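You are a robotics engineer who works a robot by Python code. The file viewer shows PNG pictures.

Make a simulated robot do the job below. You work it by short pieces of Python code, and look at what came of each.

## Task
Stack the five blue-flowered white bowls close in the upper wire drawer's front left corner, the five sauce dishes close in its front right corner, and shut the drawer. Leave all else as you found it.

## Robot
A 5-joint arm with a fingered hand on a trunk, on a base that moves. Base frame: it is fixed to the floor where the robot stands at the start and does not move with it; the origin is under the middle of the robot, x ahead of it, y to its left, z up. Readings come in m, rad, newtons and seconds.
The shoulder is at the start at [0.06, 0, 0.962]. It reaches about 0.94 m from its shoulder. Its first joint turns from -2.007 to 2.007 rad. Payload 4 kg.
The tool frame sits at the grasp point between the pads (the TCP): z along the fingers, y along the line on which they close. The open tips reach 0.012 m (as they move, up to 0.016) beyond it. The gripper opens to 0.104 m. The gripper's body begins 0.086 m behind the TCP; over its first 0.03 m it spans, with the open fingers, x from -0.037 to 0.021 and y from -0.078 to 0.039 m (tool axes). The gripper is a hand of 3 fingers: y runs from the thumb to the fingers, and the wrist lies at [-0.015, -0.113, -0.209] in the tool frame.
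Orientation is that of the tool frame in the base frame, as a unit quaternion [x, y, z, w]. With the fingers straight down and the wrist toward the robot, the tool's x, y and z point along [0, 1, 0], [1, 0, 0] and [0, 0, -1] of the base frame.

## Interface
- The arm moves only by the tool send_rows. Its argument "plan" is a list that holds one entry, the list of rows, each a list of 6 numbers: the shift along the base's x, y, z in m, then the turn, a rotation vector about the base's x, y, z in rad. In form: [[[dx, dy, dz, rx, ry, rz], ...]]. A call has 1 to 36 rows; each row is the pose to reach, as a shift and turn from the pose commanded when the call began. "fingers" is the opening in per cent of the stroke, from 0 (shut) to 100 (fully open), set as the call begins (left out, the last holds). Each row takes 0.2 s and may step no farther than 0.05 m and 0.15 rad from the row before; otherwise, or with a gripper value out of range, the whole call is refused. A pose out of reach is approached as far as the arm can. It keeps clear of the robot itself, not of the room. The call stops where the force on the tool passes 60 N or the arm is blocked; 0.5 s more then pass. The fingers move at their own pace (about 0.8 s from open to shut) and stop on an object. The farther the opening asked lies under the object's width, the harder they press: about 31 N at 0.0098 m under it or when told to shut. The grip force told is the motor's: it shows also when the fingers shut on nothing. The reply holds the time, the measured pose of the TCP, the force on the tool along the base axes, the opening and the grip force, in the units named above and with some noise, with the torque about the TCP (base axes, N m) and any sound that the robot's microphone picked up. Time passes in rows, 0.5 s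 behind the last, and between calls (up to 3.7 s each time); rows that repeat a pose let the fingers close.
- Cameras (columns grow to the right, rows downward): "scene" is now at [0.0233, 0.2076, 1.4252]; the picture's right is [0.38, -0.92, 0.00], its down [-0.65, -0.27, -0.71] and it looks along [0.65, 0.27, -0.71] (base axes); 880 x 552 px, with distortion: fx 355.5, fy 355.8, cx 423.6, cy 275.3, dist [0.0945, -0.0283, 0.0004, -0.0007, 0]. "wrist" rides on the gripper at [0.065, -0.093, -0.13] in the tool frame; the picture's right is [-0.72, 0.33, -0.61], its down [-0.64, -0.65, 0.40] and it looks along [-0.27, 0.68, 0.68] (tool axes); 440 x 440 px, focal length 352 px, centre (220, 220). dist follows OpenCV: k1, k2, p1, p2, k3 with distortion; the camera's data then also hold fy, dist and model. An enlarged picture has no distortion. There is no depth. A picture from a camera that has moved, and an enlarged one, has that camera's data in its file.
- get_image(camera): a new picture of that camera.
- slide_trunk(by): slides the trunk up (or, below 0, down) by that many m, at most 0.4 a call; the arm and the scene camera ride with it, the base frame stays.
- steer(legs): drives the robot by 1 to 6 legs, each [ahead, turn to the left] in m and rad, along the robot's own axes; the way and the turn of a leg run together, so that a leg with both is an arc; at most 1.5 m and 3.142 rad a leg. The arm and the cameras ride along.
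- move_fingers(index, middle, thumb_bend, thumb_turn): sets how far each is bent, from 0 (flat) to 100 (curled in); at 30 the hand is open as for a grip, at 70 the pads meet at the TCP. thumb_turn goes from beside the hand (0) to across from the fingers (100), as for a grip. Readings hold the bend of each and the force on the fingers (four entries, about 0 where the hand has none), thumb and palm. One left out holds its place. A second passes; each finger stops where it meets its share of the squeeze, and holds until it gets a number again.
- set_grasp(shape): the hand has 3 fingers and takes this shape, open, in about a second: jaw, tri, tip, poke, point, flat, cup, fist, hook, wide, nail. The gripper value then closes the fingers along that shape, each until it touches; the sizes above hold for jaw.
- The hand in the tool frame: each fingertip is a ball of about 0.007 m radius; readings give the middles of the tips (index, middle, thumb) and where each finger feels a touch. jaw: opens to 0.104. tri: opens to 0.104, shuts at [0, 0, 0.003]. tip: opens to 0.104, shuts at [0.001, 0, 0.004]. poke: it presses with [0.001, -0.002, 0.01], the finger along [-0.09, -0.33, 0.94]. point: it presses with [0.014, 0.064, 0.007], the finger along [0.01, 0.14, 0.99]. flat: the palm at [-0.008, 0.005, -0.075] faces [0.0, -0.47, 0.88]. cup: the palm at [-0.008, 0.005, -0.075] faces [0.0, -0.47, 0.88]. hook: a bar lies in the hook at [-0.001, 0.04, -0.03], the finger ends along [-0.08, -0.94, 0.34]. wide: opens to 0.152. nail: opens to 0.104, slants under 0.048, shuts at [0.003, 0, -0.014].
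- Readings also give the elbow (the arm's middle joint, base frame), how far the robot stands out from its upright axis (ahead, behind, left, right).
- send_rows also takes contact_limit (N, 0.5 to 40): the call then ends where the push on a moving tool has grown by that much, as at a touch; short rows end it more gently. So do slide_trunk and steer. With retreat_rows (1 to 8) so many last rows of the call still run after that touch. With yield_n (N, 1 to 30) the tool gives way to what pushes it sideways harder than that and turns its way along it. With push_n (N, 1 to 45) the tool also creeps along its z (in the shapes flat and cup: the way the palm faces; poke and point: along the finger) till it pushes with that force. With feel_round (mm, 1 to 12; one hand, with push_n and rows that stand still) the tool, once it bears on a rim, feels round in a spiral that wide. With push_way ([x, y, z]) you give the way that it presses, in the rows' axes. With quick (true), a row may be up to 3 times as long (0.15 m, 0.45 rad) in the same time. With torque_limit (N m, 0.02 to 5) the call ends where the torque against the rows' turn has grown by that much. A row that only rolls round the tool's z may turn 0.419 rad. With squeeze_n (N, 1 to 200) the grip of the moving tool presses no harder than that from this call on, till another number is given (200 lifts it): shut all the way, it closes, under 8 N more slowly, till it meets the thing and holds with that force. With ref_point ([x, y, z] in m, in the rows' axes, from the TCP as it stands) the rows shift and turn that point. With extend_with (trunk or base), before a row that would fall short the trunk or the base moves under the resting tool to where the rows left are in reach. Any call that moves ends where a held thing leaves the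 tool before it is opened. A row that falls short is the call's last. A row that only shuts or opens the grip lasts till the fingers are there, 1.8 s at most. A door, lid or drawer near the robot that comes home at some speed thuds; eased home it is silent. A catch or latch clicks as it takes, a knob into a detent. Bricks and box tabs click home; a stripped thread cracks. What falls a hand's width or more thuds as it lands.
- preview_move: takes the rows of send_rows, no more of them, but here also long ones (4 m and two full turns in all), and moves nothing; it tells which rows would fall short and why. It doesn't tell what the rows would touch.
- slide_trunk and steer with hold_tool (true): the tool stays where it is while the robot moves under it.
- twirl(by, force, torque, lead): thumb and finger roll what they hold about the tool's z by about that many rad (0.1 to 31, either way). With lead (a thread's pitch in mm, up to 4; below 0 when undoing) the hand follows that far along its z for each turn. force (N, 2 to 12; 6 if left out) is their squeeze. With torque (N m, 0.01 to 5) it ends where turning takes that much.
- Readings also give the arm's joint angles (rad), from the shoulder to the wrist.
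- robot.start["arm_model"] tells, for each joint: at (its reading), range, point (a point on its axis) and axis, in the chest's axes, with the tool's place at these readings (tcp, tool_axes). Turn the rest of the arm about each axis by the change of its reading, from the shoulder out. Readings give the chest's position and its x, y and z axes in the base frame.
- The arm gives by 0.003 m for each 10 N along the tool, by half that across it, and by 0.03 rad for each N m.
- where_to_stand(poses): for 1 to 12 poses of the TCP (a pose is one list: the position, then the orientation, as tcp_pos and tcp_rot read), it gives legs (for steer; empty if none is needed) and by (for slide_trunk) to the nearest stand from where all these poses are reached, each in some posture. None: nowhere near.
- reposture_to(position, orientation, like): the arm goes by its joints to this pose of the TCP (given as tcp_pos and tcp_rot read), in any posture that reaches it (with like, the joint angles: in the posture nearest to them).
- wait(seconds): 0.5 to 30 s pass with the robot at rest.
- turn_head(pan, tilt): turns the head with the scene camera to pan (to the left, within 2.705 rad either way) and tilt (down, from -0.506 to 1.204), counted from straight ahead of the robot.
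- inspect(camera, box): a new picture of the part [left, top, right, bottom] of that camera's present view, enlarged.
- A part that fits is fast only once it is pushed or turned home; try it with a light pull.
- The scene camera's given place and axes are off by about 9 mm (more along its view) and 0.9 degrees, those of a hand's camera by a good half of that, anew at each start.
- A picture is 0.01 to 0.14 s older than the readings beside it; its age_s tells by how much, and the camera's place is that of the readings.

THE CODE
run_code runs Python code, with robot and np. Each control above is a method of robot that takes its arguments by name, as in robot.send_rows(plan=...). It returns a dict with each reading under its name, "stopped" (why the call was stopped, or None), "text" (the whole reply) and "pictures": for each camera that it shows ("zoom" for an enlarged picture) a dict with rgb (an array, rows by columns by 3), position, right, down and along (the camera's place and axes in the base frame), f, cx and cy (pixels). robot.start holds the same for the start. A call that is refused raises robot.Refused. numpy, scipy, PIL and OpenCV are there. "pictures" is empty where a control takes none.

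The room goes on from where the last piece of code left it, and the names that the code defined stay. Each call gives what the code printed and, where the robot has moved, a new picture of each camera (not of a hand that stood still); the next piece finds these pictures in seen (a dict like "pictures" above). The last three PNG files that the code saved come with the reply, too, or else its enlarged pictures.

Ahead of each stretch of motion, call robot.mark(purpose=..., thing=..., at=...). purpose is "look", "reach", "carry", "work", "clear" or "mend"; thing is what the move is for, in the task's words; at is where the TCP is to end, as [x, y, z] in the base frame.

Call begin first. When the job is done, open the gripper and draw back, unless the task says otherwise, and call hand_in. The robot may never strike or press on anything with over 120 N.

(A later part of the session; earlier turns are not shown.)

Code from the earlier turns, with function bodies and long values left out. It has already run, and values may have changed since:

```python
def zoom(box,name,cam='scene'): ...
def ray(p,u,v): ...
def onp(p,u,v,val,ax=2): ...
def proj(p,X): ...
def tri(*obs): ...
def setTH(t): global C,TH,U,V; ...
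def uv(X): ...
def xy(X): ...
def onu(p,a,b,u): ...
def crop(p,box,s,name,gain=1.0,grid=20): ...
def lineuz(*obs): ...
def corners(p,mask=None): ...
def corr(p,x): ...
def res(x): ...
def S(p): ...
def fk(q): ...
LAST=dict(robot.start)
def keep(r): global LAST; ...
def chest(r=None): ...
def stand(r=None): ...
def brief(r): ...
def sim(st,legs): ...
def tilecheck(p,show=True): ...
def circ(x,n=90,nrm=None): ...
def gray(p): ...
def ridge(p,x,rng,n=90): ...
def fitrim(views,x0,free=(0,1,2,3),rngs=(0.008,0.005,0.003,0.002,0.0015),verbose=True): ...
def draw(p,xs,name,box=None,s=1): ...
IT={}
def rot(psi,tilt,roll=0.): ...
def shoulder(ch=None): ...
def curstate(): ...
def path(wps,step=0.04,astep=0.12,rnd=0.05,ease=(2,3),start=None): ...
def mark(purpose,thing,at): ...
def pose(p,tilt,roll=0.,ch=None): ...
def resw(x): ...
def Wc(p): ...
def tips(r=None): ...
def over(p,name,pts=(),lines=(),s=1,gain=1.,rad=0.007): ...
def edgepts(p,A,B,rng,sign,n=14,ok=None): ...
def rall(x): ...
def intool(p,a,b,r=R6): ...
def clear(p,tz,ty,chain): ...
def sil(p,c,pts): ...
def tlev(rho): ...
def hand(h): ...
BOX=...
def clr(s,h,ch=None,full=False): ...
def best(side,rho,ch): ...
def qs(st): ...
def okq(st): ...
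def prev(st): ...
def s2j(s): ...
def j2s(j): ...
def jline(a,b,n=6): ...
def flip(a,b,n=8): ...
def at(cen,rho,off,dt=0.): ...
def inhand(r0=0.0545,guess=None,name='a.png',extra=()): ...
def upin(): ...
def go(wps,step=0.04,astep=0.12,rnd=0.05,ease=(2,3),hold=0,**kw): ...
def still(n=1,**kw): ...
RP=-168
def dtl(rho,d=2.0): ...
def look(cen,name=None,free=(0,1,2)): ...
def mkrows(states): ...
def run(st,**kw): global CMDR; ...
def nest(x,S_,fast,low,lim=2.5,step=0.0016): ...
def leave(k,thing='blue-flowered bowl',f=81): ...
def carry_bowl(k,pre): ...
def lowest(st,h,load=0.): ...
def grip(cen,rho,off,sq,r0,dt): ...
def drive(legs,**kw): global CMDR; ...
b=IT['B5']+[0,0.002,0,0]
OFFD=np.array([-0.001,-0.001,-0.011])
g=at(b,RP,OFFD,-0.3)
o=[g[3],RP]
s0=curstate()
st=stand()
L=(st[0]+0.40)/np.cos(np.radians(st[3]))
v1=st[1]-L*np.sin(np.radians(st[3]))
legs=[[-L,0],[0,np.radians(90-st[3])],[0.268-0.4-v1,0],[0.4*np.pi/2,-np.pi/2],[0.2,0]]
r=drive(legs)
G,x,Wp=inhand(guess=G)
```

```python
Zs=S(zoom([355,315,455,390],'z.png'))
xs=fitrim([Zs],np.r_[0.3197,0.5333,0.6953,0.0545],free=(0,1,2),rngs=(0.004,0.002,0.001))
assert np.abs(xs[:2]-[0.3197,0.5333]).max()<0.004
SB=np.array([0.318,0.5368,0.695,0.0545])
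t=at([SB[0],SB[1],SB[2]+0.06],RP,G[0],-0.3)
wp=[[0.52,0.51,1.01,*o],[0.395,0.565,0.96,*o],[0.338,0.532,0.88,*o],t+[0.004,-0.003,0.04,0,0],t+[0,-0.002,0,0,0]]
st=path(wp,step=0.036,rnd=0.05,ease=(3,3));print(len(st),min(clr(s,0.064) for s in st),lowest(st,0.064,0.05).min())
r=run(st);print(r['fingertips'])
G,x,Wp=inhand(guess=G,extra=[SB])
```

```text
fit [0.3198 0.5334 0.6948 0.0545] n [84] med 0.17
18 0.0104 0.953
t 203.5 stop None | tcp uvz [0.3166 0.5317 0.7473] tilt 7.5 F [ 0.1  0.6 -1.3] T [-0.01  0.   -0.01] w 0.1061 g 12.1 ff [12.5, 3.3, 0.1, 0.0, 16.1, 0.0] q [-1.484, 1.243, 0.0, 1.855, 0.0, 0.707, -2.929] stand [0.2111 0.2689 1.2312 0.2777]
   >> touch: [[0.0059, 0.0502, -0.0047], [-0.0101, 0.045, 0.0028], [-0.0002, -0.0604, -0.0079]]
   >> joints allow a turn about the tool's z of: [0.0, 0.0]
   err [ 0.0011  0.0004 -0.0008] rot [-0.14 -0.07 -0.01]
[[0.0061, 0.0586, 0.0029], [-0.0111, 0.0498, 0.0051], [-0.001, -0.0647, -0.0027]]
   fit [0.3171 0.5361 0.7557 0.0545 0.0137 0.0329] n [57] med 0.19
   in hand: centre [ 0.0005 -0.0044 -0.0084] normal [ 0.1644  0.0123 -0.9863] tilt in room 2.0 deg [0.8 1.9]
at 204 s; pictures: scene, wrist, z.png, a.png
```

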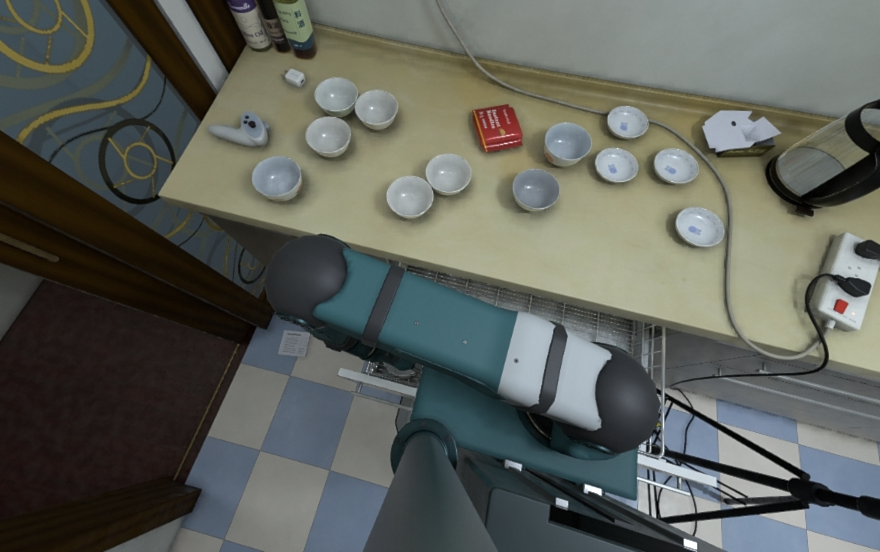

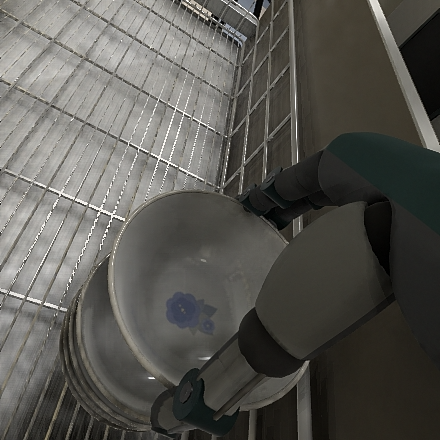

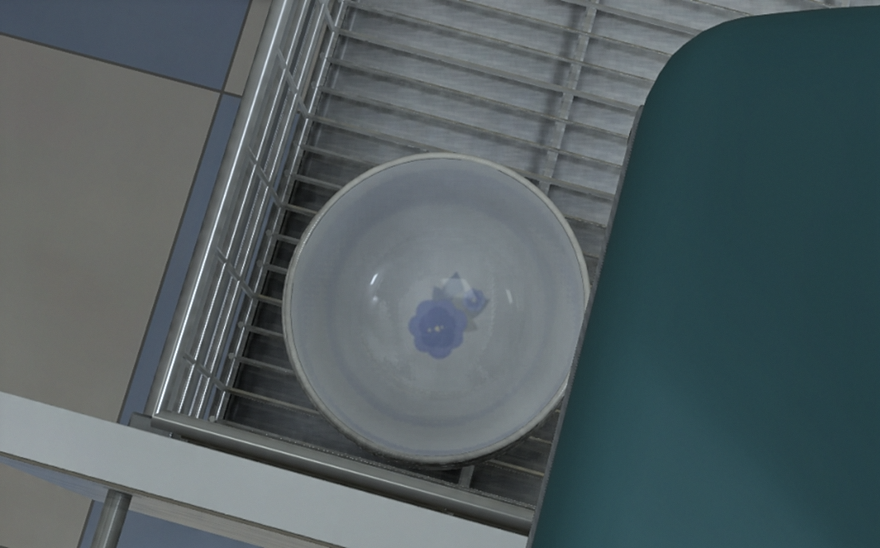

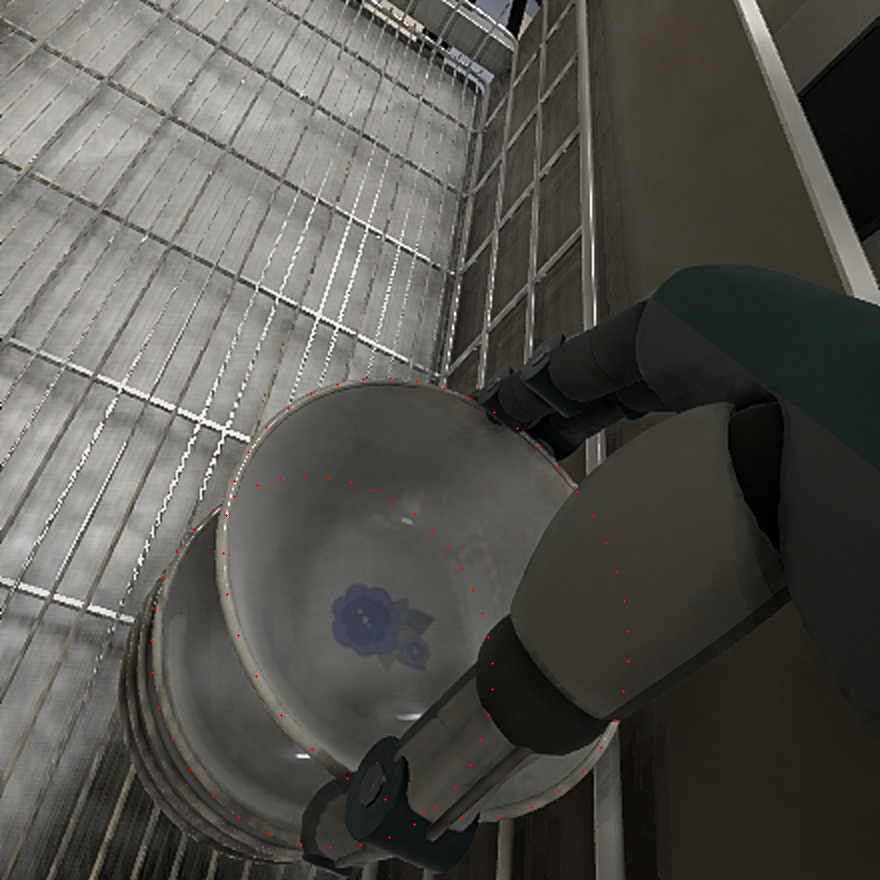

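```python
r=nest(x,SB,0.028,0.010)
G,x,Wp=inhand(guess=G,extra=[SB])
assert r['stopped'] and x[2]-SB[2]<0.024
s0=leave(5,f=82)
Wp=Wc(robot.get_image(camera='wrist')['pictures']['wrist'])
xt=fitrim([Wp],np.r_[0.318,0.537,0.7085,0.0545,0.01,0.0],free=(0,1,2,4,5),rngs=(0.004,0.003,0.002,0.001));print(np.degrees(xt[4:]));draw(Wp,[xt],'a.png',s=2)
```

```text
clear {'panel': (0.0213, 'fl'), 'front': (0.0134, 'mP'), 'left': (0.0017, 'tI'), 'right': (0.5484, 'iD'), 'counter': (0.1076, 'cam')}
t 204.8 stop None | tcp uvz [0.3173 0.5321 0.7163] tilt 7.3 F [ 0.3 -0.5 -1.2] T [-0.03  0.02  0.  ] w 0.1061 g 12.2 ff [12.5, 3.2, 0.0, 0.1, 15.9, 0.1] q [-1.478, 1.335, 0.0, 1.778, 0.0, 0.693, -2.932] stand [0.2111 0.2689 1.2312 0.2777]
   >> touch: [[0.0061, 0.0504, -0.005], [-0.0096, 0.0453, 0.003], [-0.0004, -0.0598, -0.0082]]
   >> joints allow a turn about the tool's z of: [0.0, 0.0]
   err [-0.0005 -0.0001  0.0017] rot [-0.21  0.07  0.34]
t 207.5 stop stopped in row 11: the force on the tool changed by as much as was asked; the commanded pose now lies on the row's line, as far along as the tool got | tcp uvz [0.3173 0.5305 0.7022] tilt 7.3 F [-0.5 -0.4 -0.5] T [-0.02  0.03  0.  ] w 0.1056 g 12.2 ff [12.6, 4.2, 0.0, 0.0, 16.2, 0.0] q [-1.478, 1.375, 0.0, 1.744, 0.0, 0.689, -2.934] stand [0.2111 0.2689 1.2311 0.2777]
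   >> touch: [[0.0059, 0.0504, -0.0047], [-0.0096, 0.045, 0.0054], [-0.0002, -0.0601, -0.0081]]
   >> joints allow a turn about the tool's z of: [0.0, 0.0]
   >> stopped in row 11: the force on the tool changed by as much as was asked; the commanded pose now lies on the row's line, as far along as the tool got
   err [-0.0005 -0.0017  0.0056] rot [-0.21  0.07  0.34]
   rim over stack 0.0156 [[0.0061, 0.0586, 0.0029], [-0.0111, 0.0498, 0.0051], [-0.001, -0.0647, -0.0027]]
   fit [ 0.3204  0.5361  0.7106  0.0545 -0.0014  0.0301] n [59] med 0.22
   in hand: centre [ 0.0026 -0.0061 -0.0082] normal [ 0.156   0.0001 -0.9878] tilt in room 1.7 deg [-0.1  1.7]
t 208.8 stop None | tcp uvz [0.3172 0.5308 0.7021] tilt 7.3 F [-0.2 -0.4  0.1] T [-0.05 -0.02 -0.03] w 0.1258 g 0.0 ff [0.0, 0.1, 0.1, 0.1, 0.0, 0.0] q [-1.478, 1.374, 0.0, 1.744, 0.0, 0.688, -2.932] stand [0.2111 0.2689 1.2312 0.2777]
   >> mean force: [0.03, -0.1, -0.18]
   >> joints allow a turn about the tool's z of: [0.0, 0.0]
   fit [ 0.3189  0.5369  0.7094  0.0545  0.0477 -0.0125] n [60] med 0.17
[ 2.7349 -0.719 ]
at 209 s; pictures: scene, wrist, a.png
```

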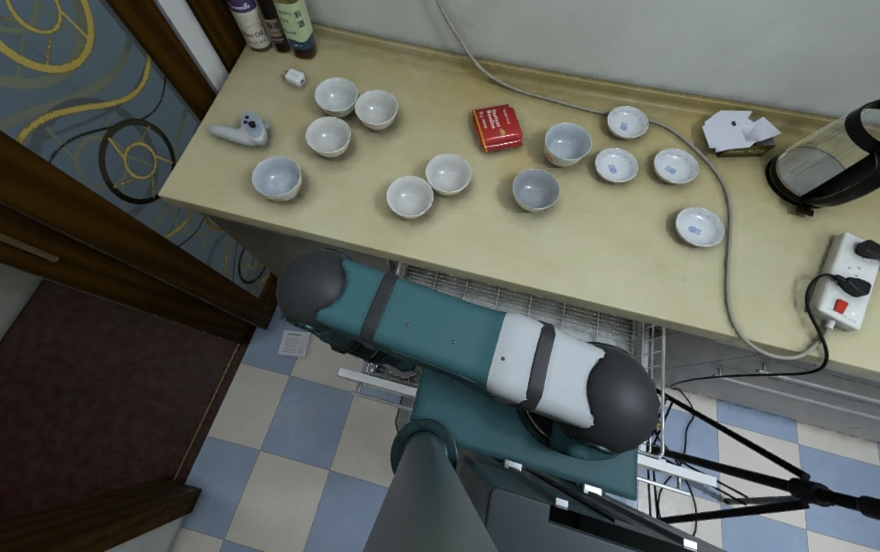

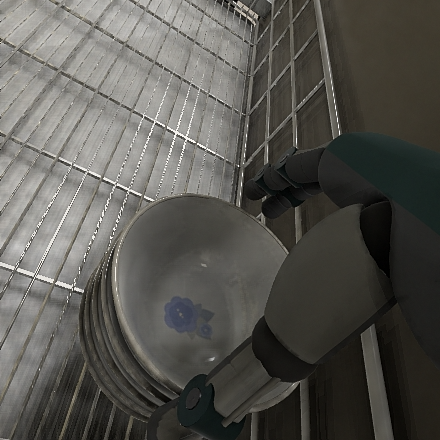

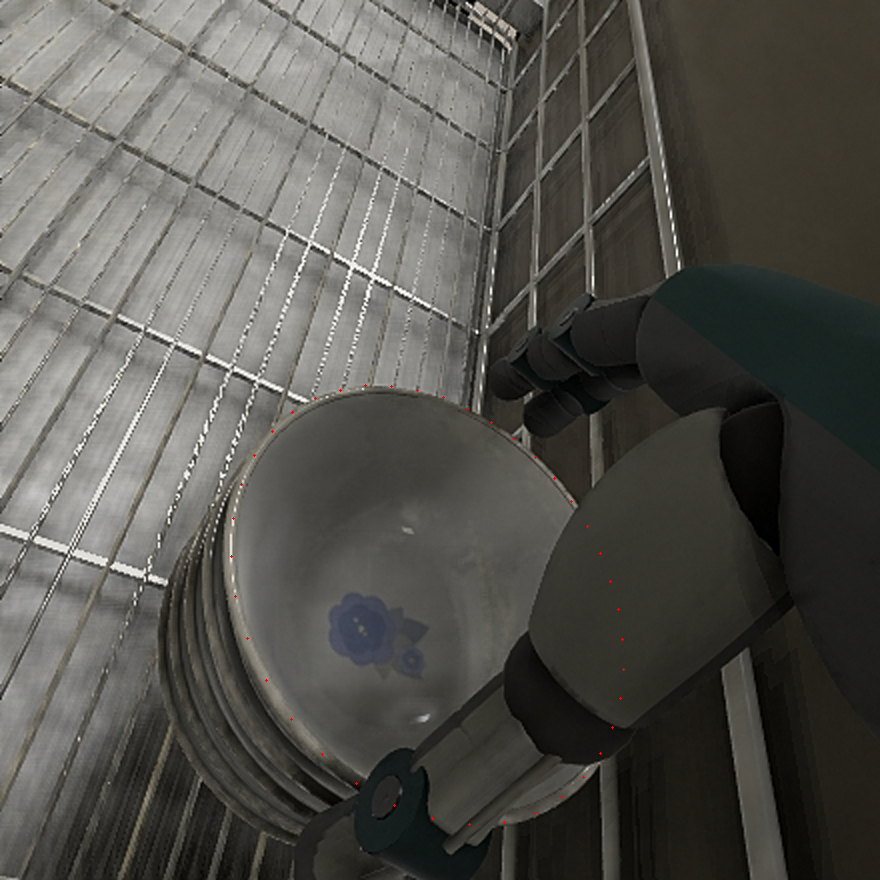

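```python
BOX['front']=([0.24,-0.1,0.58],[0.2565,0.617,0.739])
c,h=chest()
for rho in(-10,-15,-20,-25,-30): print('R',rho,best(-1,rho,(c,h)))
Z15=S(zoom([580,95,760,255],'z.png'))
for k in('D1','D2','D3','D4'): print(k,IT[k],end='');IT[k]=fitrim([Z15],np.r_[IT[k][:2],0.911,0.0497],free=(0,1))
W15=Wp
print('right wall from wrist', uv(onp(W15,256,24,0.597)), uv(onp(W15,240,17,0.597)))
```

```text
R -10 ((np.float64(0.006), np.float64(0.028)), 'beta -6', 'ydir -75', array([ 1.4519,  1.7108,  1.9999, -1.2222]), array([0.2924, 0.0983, 0.8277]))
R -15 ((np.float64(0.004), np.float64(0.028)), 'beta -9', 'ydir -71', array([ 1.4473,  1.7149,  2.    , -1.2358]), array([0.2929, 0.1001, 0.827 ]))
R -20 ((np.float64(0.004), np.float64(0.026)), 'beta -12', 'ydir -66', array([ 1.4365,  1.7192,  1.9961, -1.2496]), array([0.2947, 0.1009, 0.8257]))
R -25 ((np.float64(0.004), np.float64(0.024)), 'beta -16', 'ydir -62', array([ 1.4259,  1.727 ,  1.9914, -1.2703]), array([0.2962, 0.1027, 0.8236]))
R -30 ((np.float64(0.004), np.float64(0.02)), 'beta -19', 'ydir -57', array([ 1.4165,  1.736 ,  1.9825, -1.2929]), array([0.2976, 0.1038, 0.8207]))
D1 [ 0.7574 -0.0594  0.9104  0.0497]   fit [ 0.7579 -0.0596  0.911   0.0497] n [90] med 0.07
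D2 [0.8848 0.1348 0.9115 0.0497]   fit [0.8869 0.1341 0.911  0.0497] n [90] med 0.07
D3 [ 0.9148 -0.002   0.9114  0.0496]   fit [ 0.917  -0.0029  0.911   0.0497] n [90] med 0.08
D4 [1.0258 0.1202 0.9113 0.0497]   fit [1.0275 0.1196 0.911  0.0497] n [90] med 0.08
right wall from wrist [ 0.2565 -0.0716  0.597 ] [ 0.2904 -0.054   0.597 ]
at 209 s; pictures: z.png
```

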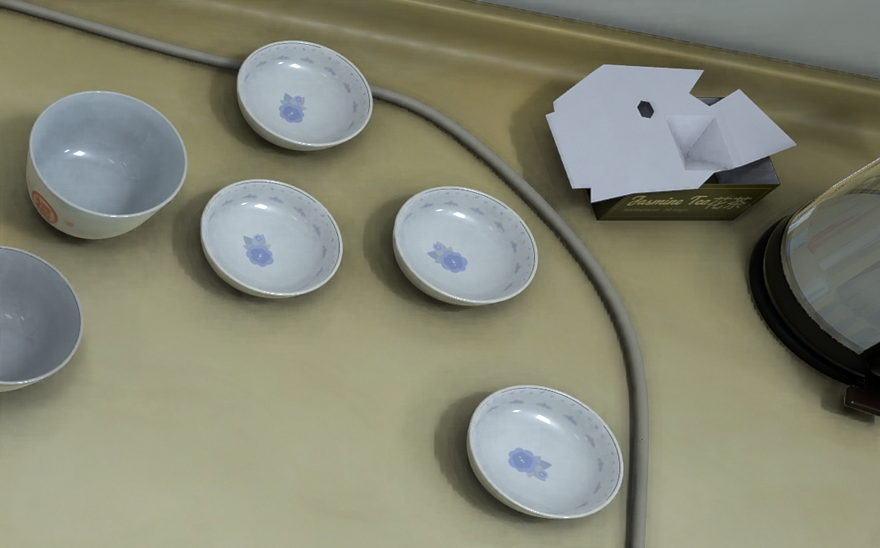

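```python
RD=-20;DT=0.8;OFFS=np.array([-0.001,-0.001,-0.007])
s0=curstate();s0[3:]=o
d=IT['D1']+[-0.001,0.002,0,0];g=at(d,RD,OFFS,DT);od=[g[3],RD]
mark('reach','sauce dish 1',g)
fl=flip([0.43,0.56,1.04,-168],[0.73,0.0,1.04,RD],10)
fl=[np.r_[s[:3],s[3]+(od[0]-fl[-1][3])*i/10,s[4]] for i,s in enumerate(fl)]
for i,s in enumerate(fl): s[0]+=0.07*np.sin(np.pi*i/10)
wp=[s0+[0.001,0.001,0.03,0,0],s0+[0.008,-0.002,0.10,0,0],[0.355,0.555,0.90,*o]]+fl+[g+[0,0,0.06,0,0],g+[0,0,0.03,0,0]]
st=path(wp,step=0.049,astep=0.147,rnd=0.04,ease=(3,2));print(len(st),okq(st),min(clr(s,0.069) for s in st[3:]));print(lowest(st,0.069))
st1=path(wp[:4],step=0.045,rnd=0.04,ease=(3,1));st2=path(wp[4:],step=0.049,astep=0.147,rnd=0.04,ease=(1,2),start=wp[3]);print(len(st1),len(st2))
```

```text
42 True 0.044
[9.    9.    9.    9.    9.    9.    9.    1.124 1.161 1.172 1.036 1.038 1.041 1.044 1.047 1.05  1.054 1.002 0.999 0.996 0.993 0.991 0.99  0.99  0.99  0.99
 0.991 0.993 0.995 0.999 1.002 1.006 1.011 1.015 1.02  1.023 1.027 1.028 1.008 0.97  0.941 0.925]
11 34
at 209 s; pictures: none, as the robot has not moved
```

```python
run(st1)
st2=path(wp[4:],step=0.049,astep=0.147,rnd=0.04,ease=(1,2));run(st2,fingers=77)
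print(LAST['fingertips'])
x=look(d,'a.png')
Zs=S(zoom([355,315,455,390],'z.png'))
xs=fitrim([Zs],np.r_[0.3197,0.5333,0.709,0.0545],free=(0,1,2),rngs=(0.004,0.002,0.001))
```

```text
t 211.5 stop None | tcp uvz [0.431  0.561  1.0416] tilt 7.0 F [ 0.3 -0.6  0.1] T [0.   0.   0.01] w 0.1259 g 0.0 ff [0.0, 0.0, 0.0, 0.0, 0.0, 0.0] q [-1.134, 0.531, 0.0, 1.955, 0.0, 1.312, -2.939] stand [0.2111 0.2686 1.2312 0.2777]
   >> joints allow a turn about the tool's z of: [0.0, 0.0]
   err [0.001  0.001  0.0016] rot [0.17 0.29 0.53]
t 218.8 stop None | tcp uvz [ 0.7578 -0.0593  0.9332] tilt 12.6 F [ 0.2  0.3 -0.3] T [ 0.   -0.02 -0.02] w 0.1185 g 0.1 ff [0.1, 0.1, 0.0, 0.0, 0.0, 0.1] q [0.604, 0.81, 0.0, 1.861, 0.0, -0.22, -0.351] stand [0.2112 0.2684 1.2312 0.2777]
   >> joints allow a turn about the tool's z of: [0.0, 0.0]
   err [ 0.0001 -0.0008 -0.0008] rot [-0.03 -0.08 -0.03]
[[0.006, 0.0647, -0.0009], [-0.011, 0.0643, -0.0004], [0.0, -0.0661, -0.0028]]
   fit [ 0.7577 -0.0574  0.911   0.0497] n [65] med 0.13
   vs expected [ 0.0008  0.0003 -0.    ]
   fit [0.3195 0.534  0.7086 0.0545] n [86] med 0.21
at 219 s; pictures: scene, wrist, a.png, z.png
```

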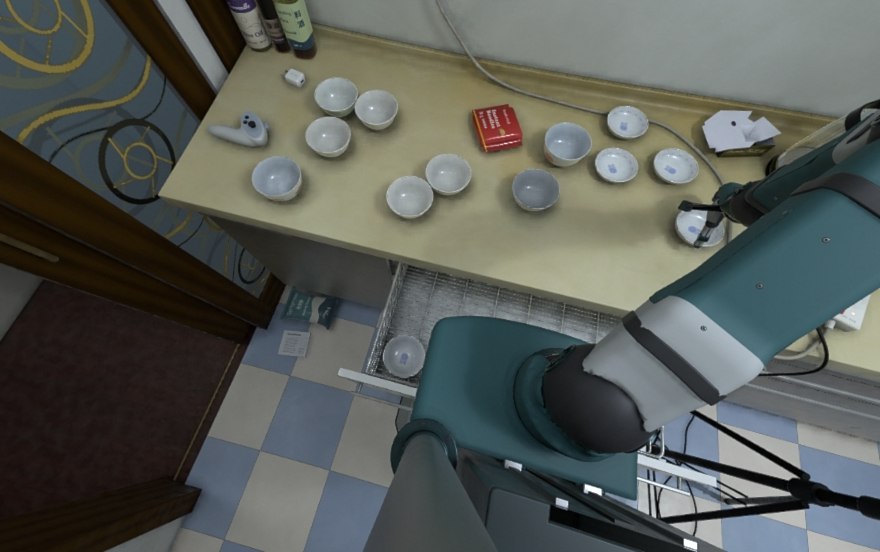

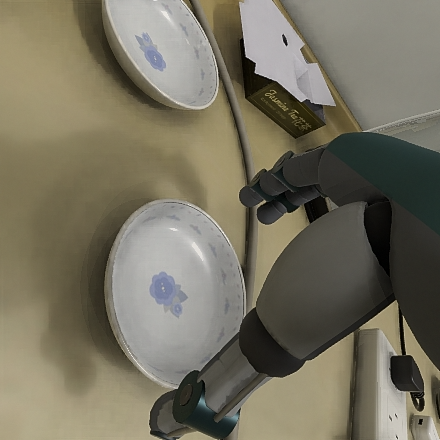

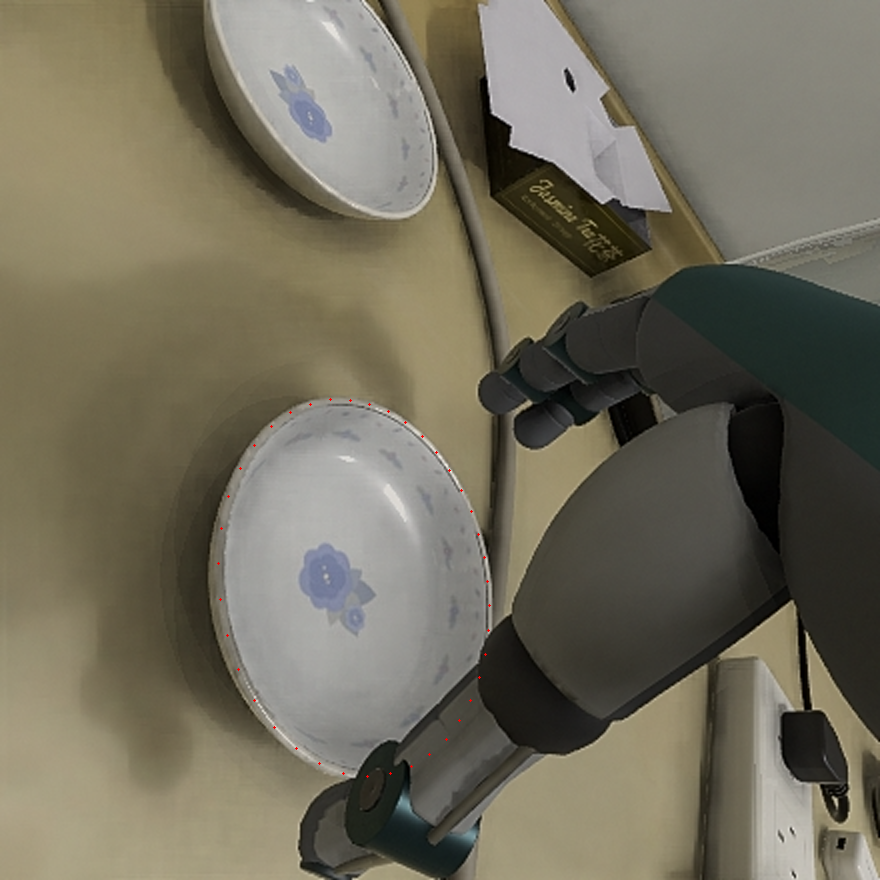

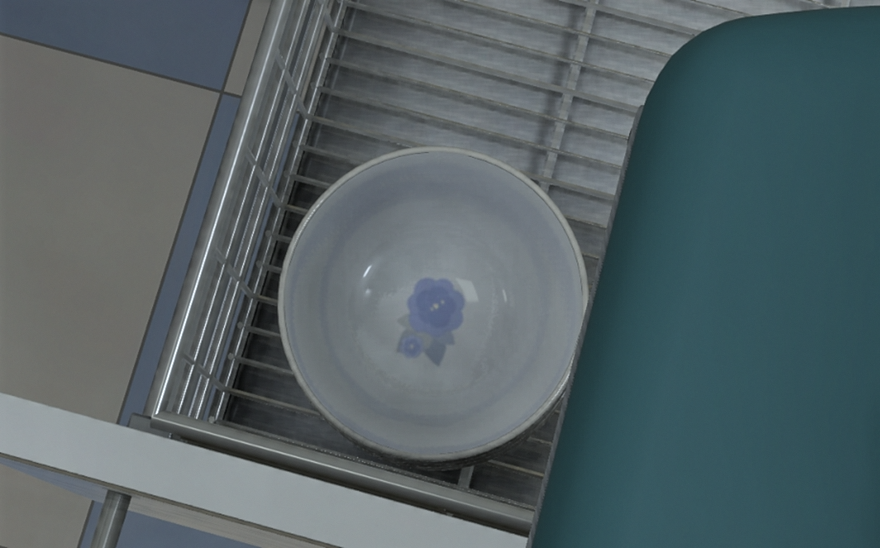

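```python
G,x,Wp=grip([0.7577,-0.0575,0.911],RD,OFFS,9,0.0497,DT)
assert LAST['grip_force']>7 and LAST['width']>0.08 and min(LAST['finger forces'][i] for i in(0,1,4))>1
s0=curstate();s0[3:]=od
mark('carry','sauce dish 1',[0.316,-0.016,0.62])
r=go([s0+[-0.003,0,0.045,0,0]],step=0.018,ease=(2,1));print(r['fingertips'])
G,x,Wp=inhand(0.0497,guess=G)
```

```text
t 219.8 stop None | tcp uvz [ 0.7573 -0.0578  0.9046] tilt 12.6 F [-0.   0.6  0. ] T [0.   0.04 0.  ] w 0.1185 g 0.1 ff [0.0, 0.0, 0.0, 0.1, 0.1, 0.0] q [0.602, 0.883, 0.0, 1.84, 0.0, -0.271, -0.351] stand [0.2112 0.2685 1.2312 0.2777]
   >> joints allow a turn about the tool's z of: [0.0, 0.0]
   err [-0.0013  0.0005  0.0006] rot [-0.03 -0.07 -0.02]
t 221.1 stop None | tcp uvz [ 0.7573 -0.0579  0.9048] tilt 12.6 F [-0.2 -0.2  0.6] T [ 0.06  0.01 -0.03] w 0.1022 g 9.3 ff [0.0, 1.4, 0.0, 0.1, 1.5, 0.0] q [0.602, 0.881, 0.0, 1.84, 0.0, -0.271, -0.351] stand [0.2112 0.2685 1.2312 0.2777]
   >> mean force: [0.05, 0.06, 0.15]
   >> touch: [-, [-0.0106, 0.0468, 0.0], [-0.0005, -0.0516, -0.0079]]
   >> joints allow a turn about the tool's z of: [0.0, 0.0]
t 221.8 stop None | tcp uvz [ 0.7581 -0.0586  0.9046] tilt 12.6 F [ 0.6 -1.   0.6] T [ 0.09  0.01 -0.07] w 0.0919 g 9.7 ff [6.0, 5.7, 0.0, 0.0, 10.1, 0.0] q [0.602, 0.881, 0.0, 1.84, 0.0, -0.271, -0.349] stand [0.2111 0.2685 1.2312 0.2777]
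   >> mean force: [0.09, 0.23, 0.57]
   >> touch: [[0.0062, 0.05, -0.007], [-0.0114, 0.0469, 0.0003], [0.0002, -0.0508, -0.0064]]
   >> joints allow a turn about the tool's z of: [0.0, 0.0]
[[0.0066, 0.0572, 0.0031], [-0.0113, 0.0507, 0.0044], [-0.0006, -0.058, 0.0012]]
   fit [ 0.758  -0.0575  0.9117  0.0497  0.0131  0.0182] n [52] med 0.15
   in hand: centre [-0.0006 -0.0003 -0.0072] normal [-0.2243  0.036  -0.9739] tilt in room 1.3 deg [0.7 1. ]
t 223.4 stop None | tcp uvz [ 0.7545 -0.0578  0.9503] tilt 12.8 F [ 0.2 -0.6 -0.1] T [ 0.04  0.01 -0.01] w 0.092 g 9.1 ff [5.8, 5.5, 0.0, 0.0, 10.5, 0.1] q [0.604, 0.766, 0.0, 1.885, 0.0, -0.201, -0.353] stand [0.2113 0.2684 1.2312 0.2777]
   >> touch: [[0.0055, 0.0503, -0.0055], [-0.0107, 0.0477, -0.0004], [0.0002, -0.0512, -0.0069]]
   >> joints allow a turn about the tool's z of: [0.0, 0.0]
   err [-0.0005  0.0008  0.0007] rot [-0.24  0.07  0.03]
[[0.0066, 0.0572, 0.0031], [-0.0113, 0.0507, 0.0044], [-0.0006, -0.058, 0.0012]]
   fit [ 0.7531 -0.0572  0.957   0.0497 -0.0482  0.0507] n [53] med 0.18
   in hand: centre [-0.0014 -0.0015 -0.0066] normal [-0.1612  0.0464 -0.9858] tilt in room 4.0 deg [-2.8  2.9]
at 223 s; pictures: scene, wrist, a.png
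```

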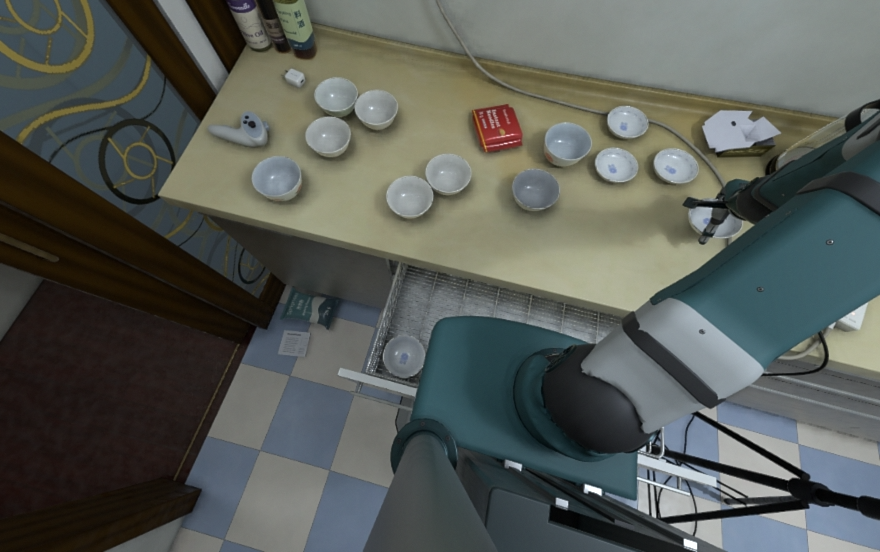

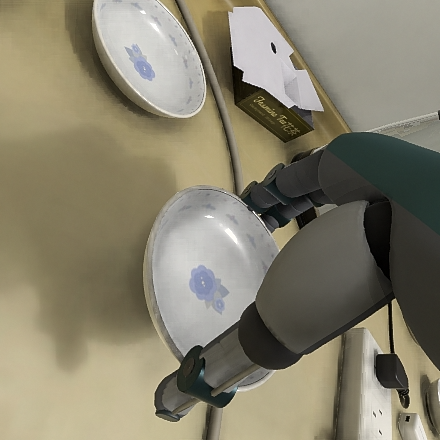

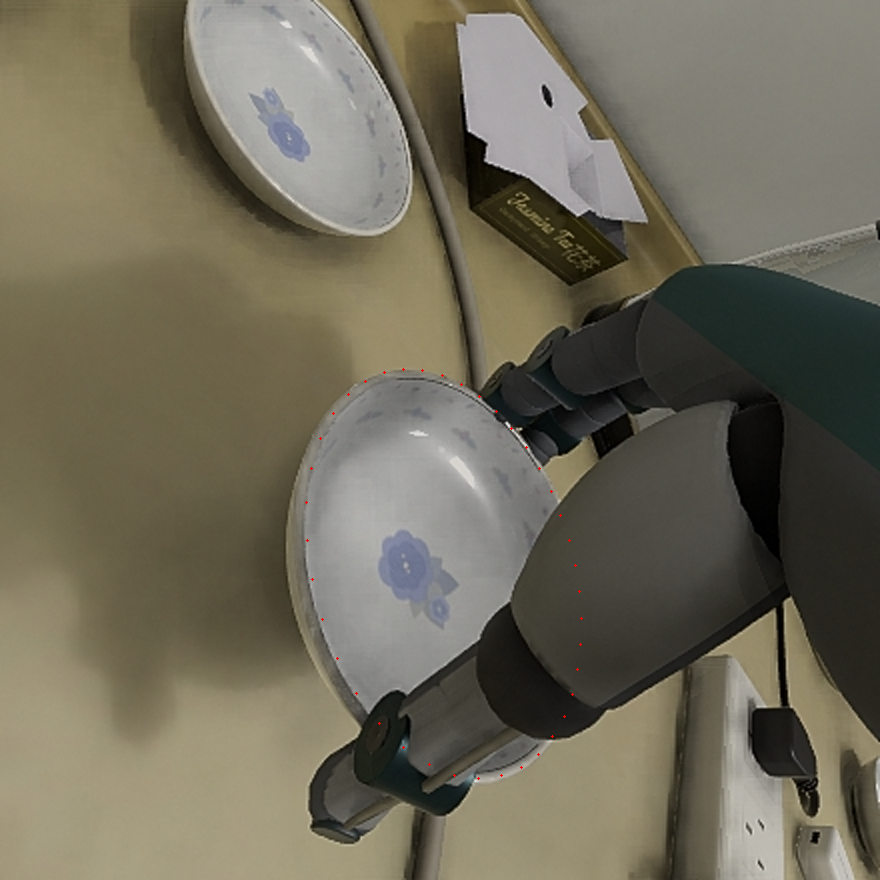

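```python
DS_=np.array([0.316,-0.014])
def lane(): return [[0.56,-0.075,0.965,*od],[0.425,-0.095,0.955,*od],[0.365,-0.07,0.85,*od],[0.328,-0.018,0.775,*od]]
st=path(lane(),step=0.038,rnd=0.045,ease=(2,3));print(len(st),min(clr(s,0.058) for s in st),lowest(st,0.058,0.025).min())
r=run(st);print(r['fingertips'])
G,x,Wp=inhand(0.0497,guess=G);W16=Wp
ln=[([0.2535,-0.0955,0.735],[0.2535,0.1,0.735]),([0.2535,-0.0955,0.735],[0.5,-0.0955,0.735]),([0.2535,-0.0955,0.597],[0.5,-0.0955,0.597]),([0.2535,-0.0955,0.597],[0.2535,0.1,0.597]),([0.2436,-0.14,0.829],[0.2436,0.1,0.829]),([0.26,0.004,0.591],[0.5,0.004,0.591])]
over(Wp,'b.png',(),ln,s=2,gain=1.3)
```

```text
17 0.034 0.926
t 227.1 stop None | tcp uvz [ 0.3273 -0.017   0.7737] tilt 12.8 F [-0.4 -1.6 -1. ] T [ 0.02 -0.02  0.02] w 0.0936 g 9.0 ff [5.2, 4.9, 0.0, 0.1, 9.6, 0.1] q [1.389, 1.271, 0.0, 2.45, 0.0, -1.272, -0.354] stand [0.2111 0.2685 1.2312 0.2777]
   >> touch: [[0.0057, 0.0504, -0.0054], [-0.0095, 0.0474, 0.0016], [0.0001, -0.0507, -0.0062]]
   >> joints allow a turn about the tool's z of: [0.0, 0.0]
   err [-0.0007  0.001  -0.0013] rot [-0.11  0.23  0.17]
[[0.0066, 0.0572, 0.0031], [-0.011, 0.0512, 0.005], [-0.0006, -0.058, 0.0012]]
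   fit [ 0.3286 -0.0174  0.7783  0.0497 -0.0751  0.1368] n [54] med 0.24
   in hand: centre [-0.0001  0.001  -0.0047] normal [-0.0678  0.0078 -0.9977] tilt in room 8.9 deg [-4.3  7.8]
at 227 s; pictures: scene, wrist, a.png, b.png
```

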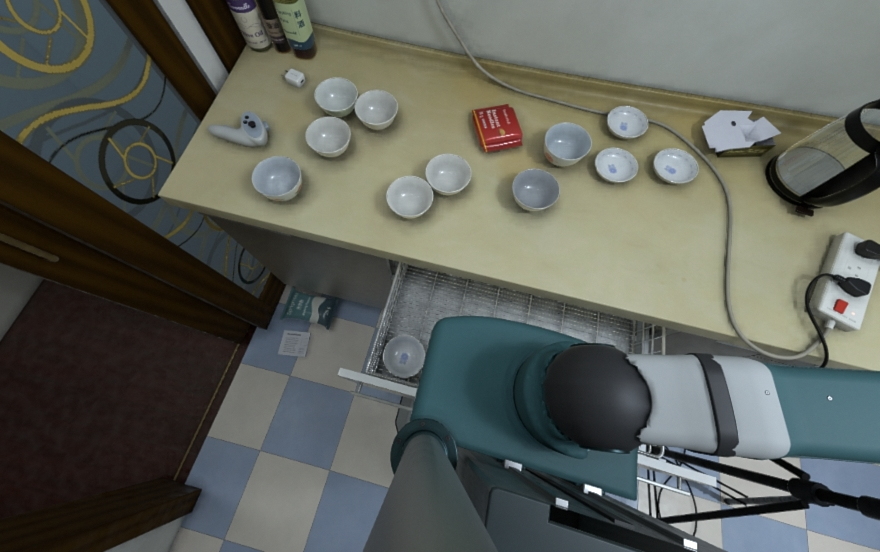

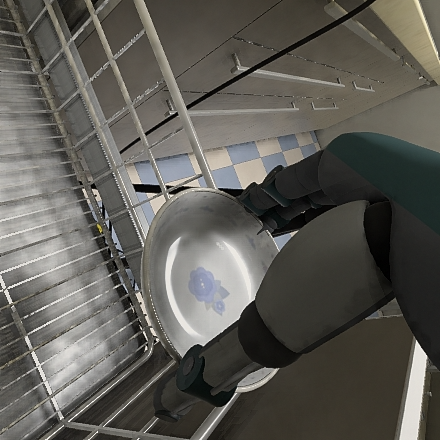

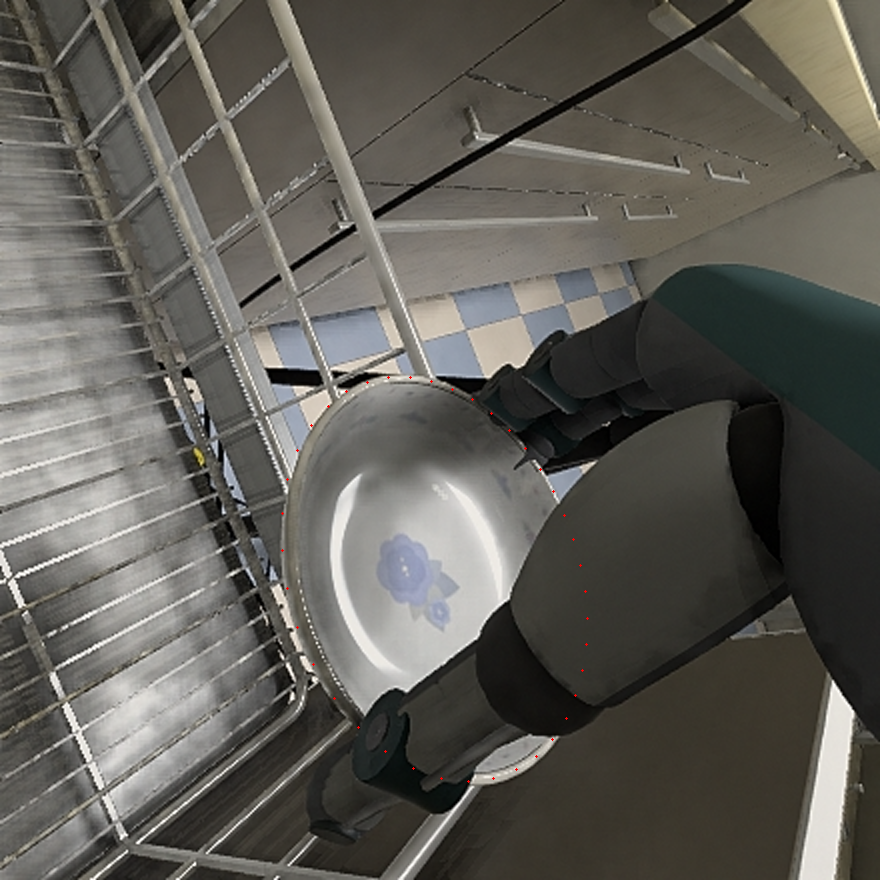

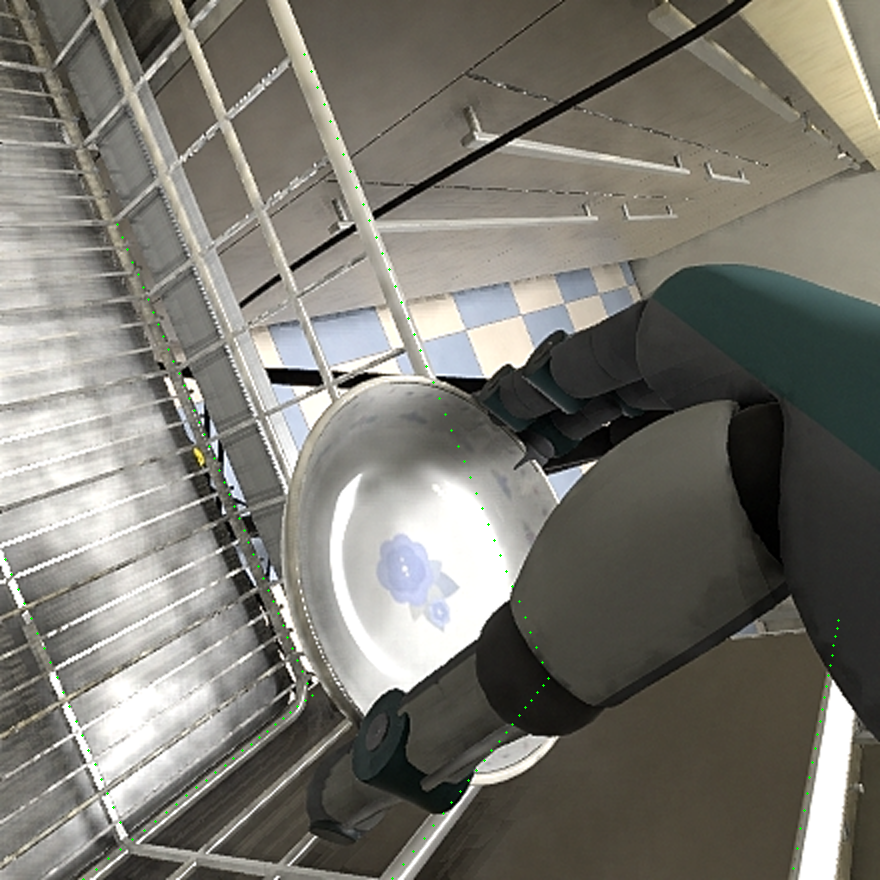

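```python
BOX['right']=([0.25,-0.0985,0.58],[0.71,-0.091,0.739])
GD=(np.array([-0.001,-0.0005,-0.0065]),upin())
tgt=at([0.316,-0.014,0.627],RD,GD[0],DT);print(tgt,clr(tgt,0.0615,full=True))
mark('carry','sauce dish 1',tgt)
go([tgt+[0.003,0.001,0.11,0,0],tgt+[0,0,0.055,0,0]],step=0.03,rnd=0.02,ease=(1,2))
zs=list(np.arange(0.050,0.009,-0.005))+list(np.arange(0.008,-0.008,-0.0016))
r=run([tgt+[0,0,z,0,0] for z in zs],contact_limit=2.5);print(r['fingertips'])
```

```text
[  0.3158  -0.0147   0.6204   2.5237 -20.    ] {'panel': (0.0075, 'wrist'), 'front': (0.0154, 'fl'), 'left': (0.4665, 'cam'), 'right': (0.0041, 'mD'), 'counter': (0.1649, 'cam')}
t 228.5 stop None | tcp uvz [ 0.3165 -0.0155  0.6752] tilt 12.6 F [ 0.5 -0.5 -1.1] T [ 0.01 -0.    0.03] w 0.0936 g 8.8 ff [5.2, 4.9, 0.1, 0.1, 9.6, 0.0] q [1.426, 1.578, 0.0, 2.173, 0.0, -1.299, -0.353] stand [0.211  0.2684 1.2312 0.2777]
   >> touch: [[0.0063, 0.0502, -0.0066], [-0.0104, 0.0469, 0.001], [0.0001, -0.0516, -0.006]]
   >> joints allow a turn about the tool's z of: [0.0, 0.0]
   err [ 0.0006 -0.0008 -0.0002] rot [-0.08  0.    0.14]
t 232.5 stop stopped in row 17: the force on the tool changed by as much as was asked; the commanded pose now lies on the row's line, as far along as the tool got | tcp uvz [ 0.3164 -0.0142  0.6207] tilt 12.7 F [-0.1 -0.6  0.9] T [ 0.04 -0.03 -0.02] w 0.0929 g 8.7 ff [3.8, 5.8, 0.0, 0.1, 9.2, 0.1] q [1.426, 1.721, 0.0, 2.0, 0.0, -1.269, -0.353] stand [0.211  0.2685 1.2312 0.2777]
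   >> touch: [[0.0061, 0.0502, -0.0059], [-0.0105, 0.0485, 0.0008], [-0.0008, -0.0498, -0.0056]]
   >> joints allow a turn about the tool's z of: [0.0, 0.0]
   >> stopped in row 17: the force on the tool changed by as much as was asked; the commanded pose now lies on the row's line, as far along as the tool got
   err [0.0006 0.0005 0.0067] rot [0.02 0.12 0.11]
[[0.0066, 0.0572, 0.0031], [-0.0111, 0.0509, 0.0046], [-0.0013, -0.0571, 0.0023]]
at 232 s; pictures: scene, wrist
```

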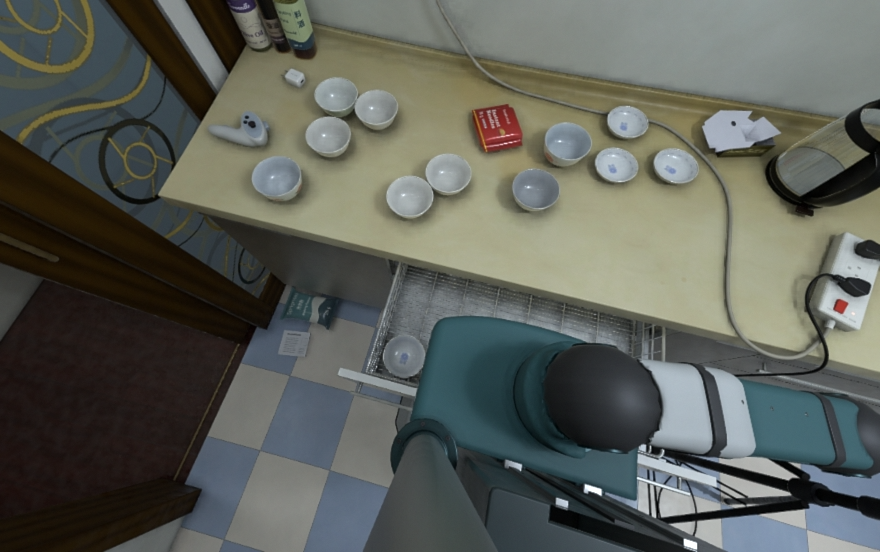

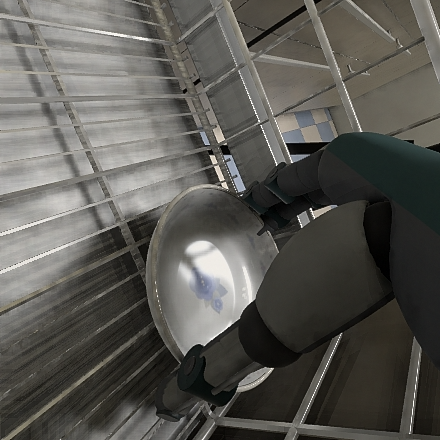

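```python
o=od
s0=leave(1,'sauce dish',73);print(LAST['fingertips'])
go([s0+[0.0005,0.0005,0.025,0,0],s0+[0.002,0.002,0.06,0,0]],step=0.02,ease=(2,1),rnd=0.02)
Wp=Wc(robot.get_image(camera='wrist')['pictures']['wrist'])
SD=fitrim([Wp],np.r_[0.316,-0.014,0.627,0.0497],free=(0,1,2),rngs=(0.004,0.003,0.002,0.001));draw(Wp,[SD],'a.png',s=2)
```

```text
t 234.4 stop None | tcp uvz [ 0.3154 -0.0139  0.6195] tilt 12.7 F [-0.  -0.4  0.1] T [0.01 0.03 0.03] w 0.1093 g 0.1 ff [0.0, 0.1, 0.0, 0.1, 0.1, 0.1] q [1.429, 1.724, 0.0, 1.997, 0.0, -1.269, -0.354] stand [0.2111 0.2685 1.2312 0.2777]
   >> mean force: [0.08, 0.07, 0.5]
   >> joints allow a turn about the tool's z of: [0.0, 0.0]
[[0.0064, 0.0626, 0.0009], [-0.0108, 0.0619, 0.0013], [0.0002, -0.0629, -0.001]]
t 235.8 stop None | tcp uvz [ 0.3195 -0.0139  0.6808] tilt 12.7 F [ 0.2  1.3 -0.5] T [0. 0. 0.] w 0.1106 g 0.2 ff [0.0, 0.0, 0.0, 0.0, 0.1, 0.1] q [1.417, 1.56, 0.0, 2.197, 0.0, -1.307, -0.353] stand [0.211  0.2685 1.2312 0.2777]
   >> joints allow a turn about the tool's z of: [0.0, 0.0]
   err [ 0.001  -0.0017  0.0001] rot [-0.04  0.15  0.05]
   fit [ 0.3151 -0.015   0.6262  0.0497] n [64] med 0.14
at 236 s; pictures: scene, wrist, a.png
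```

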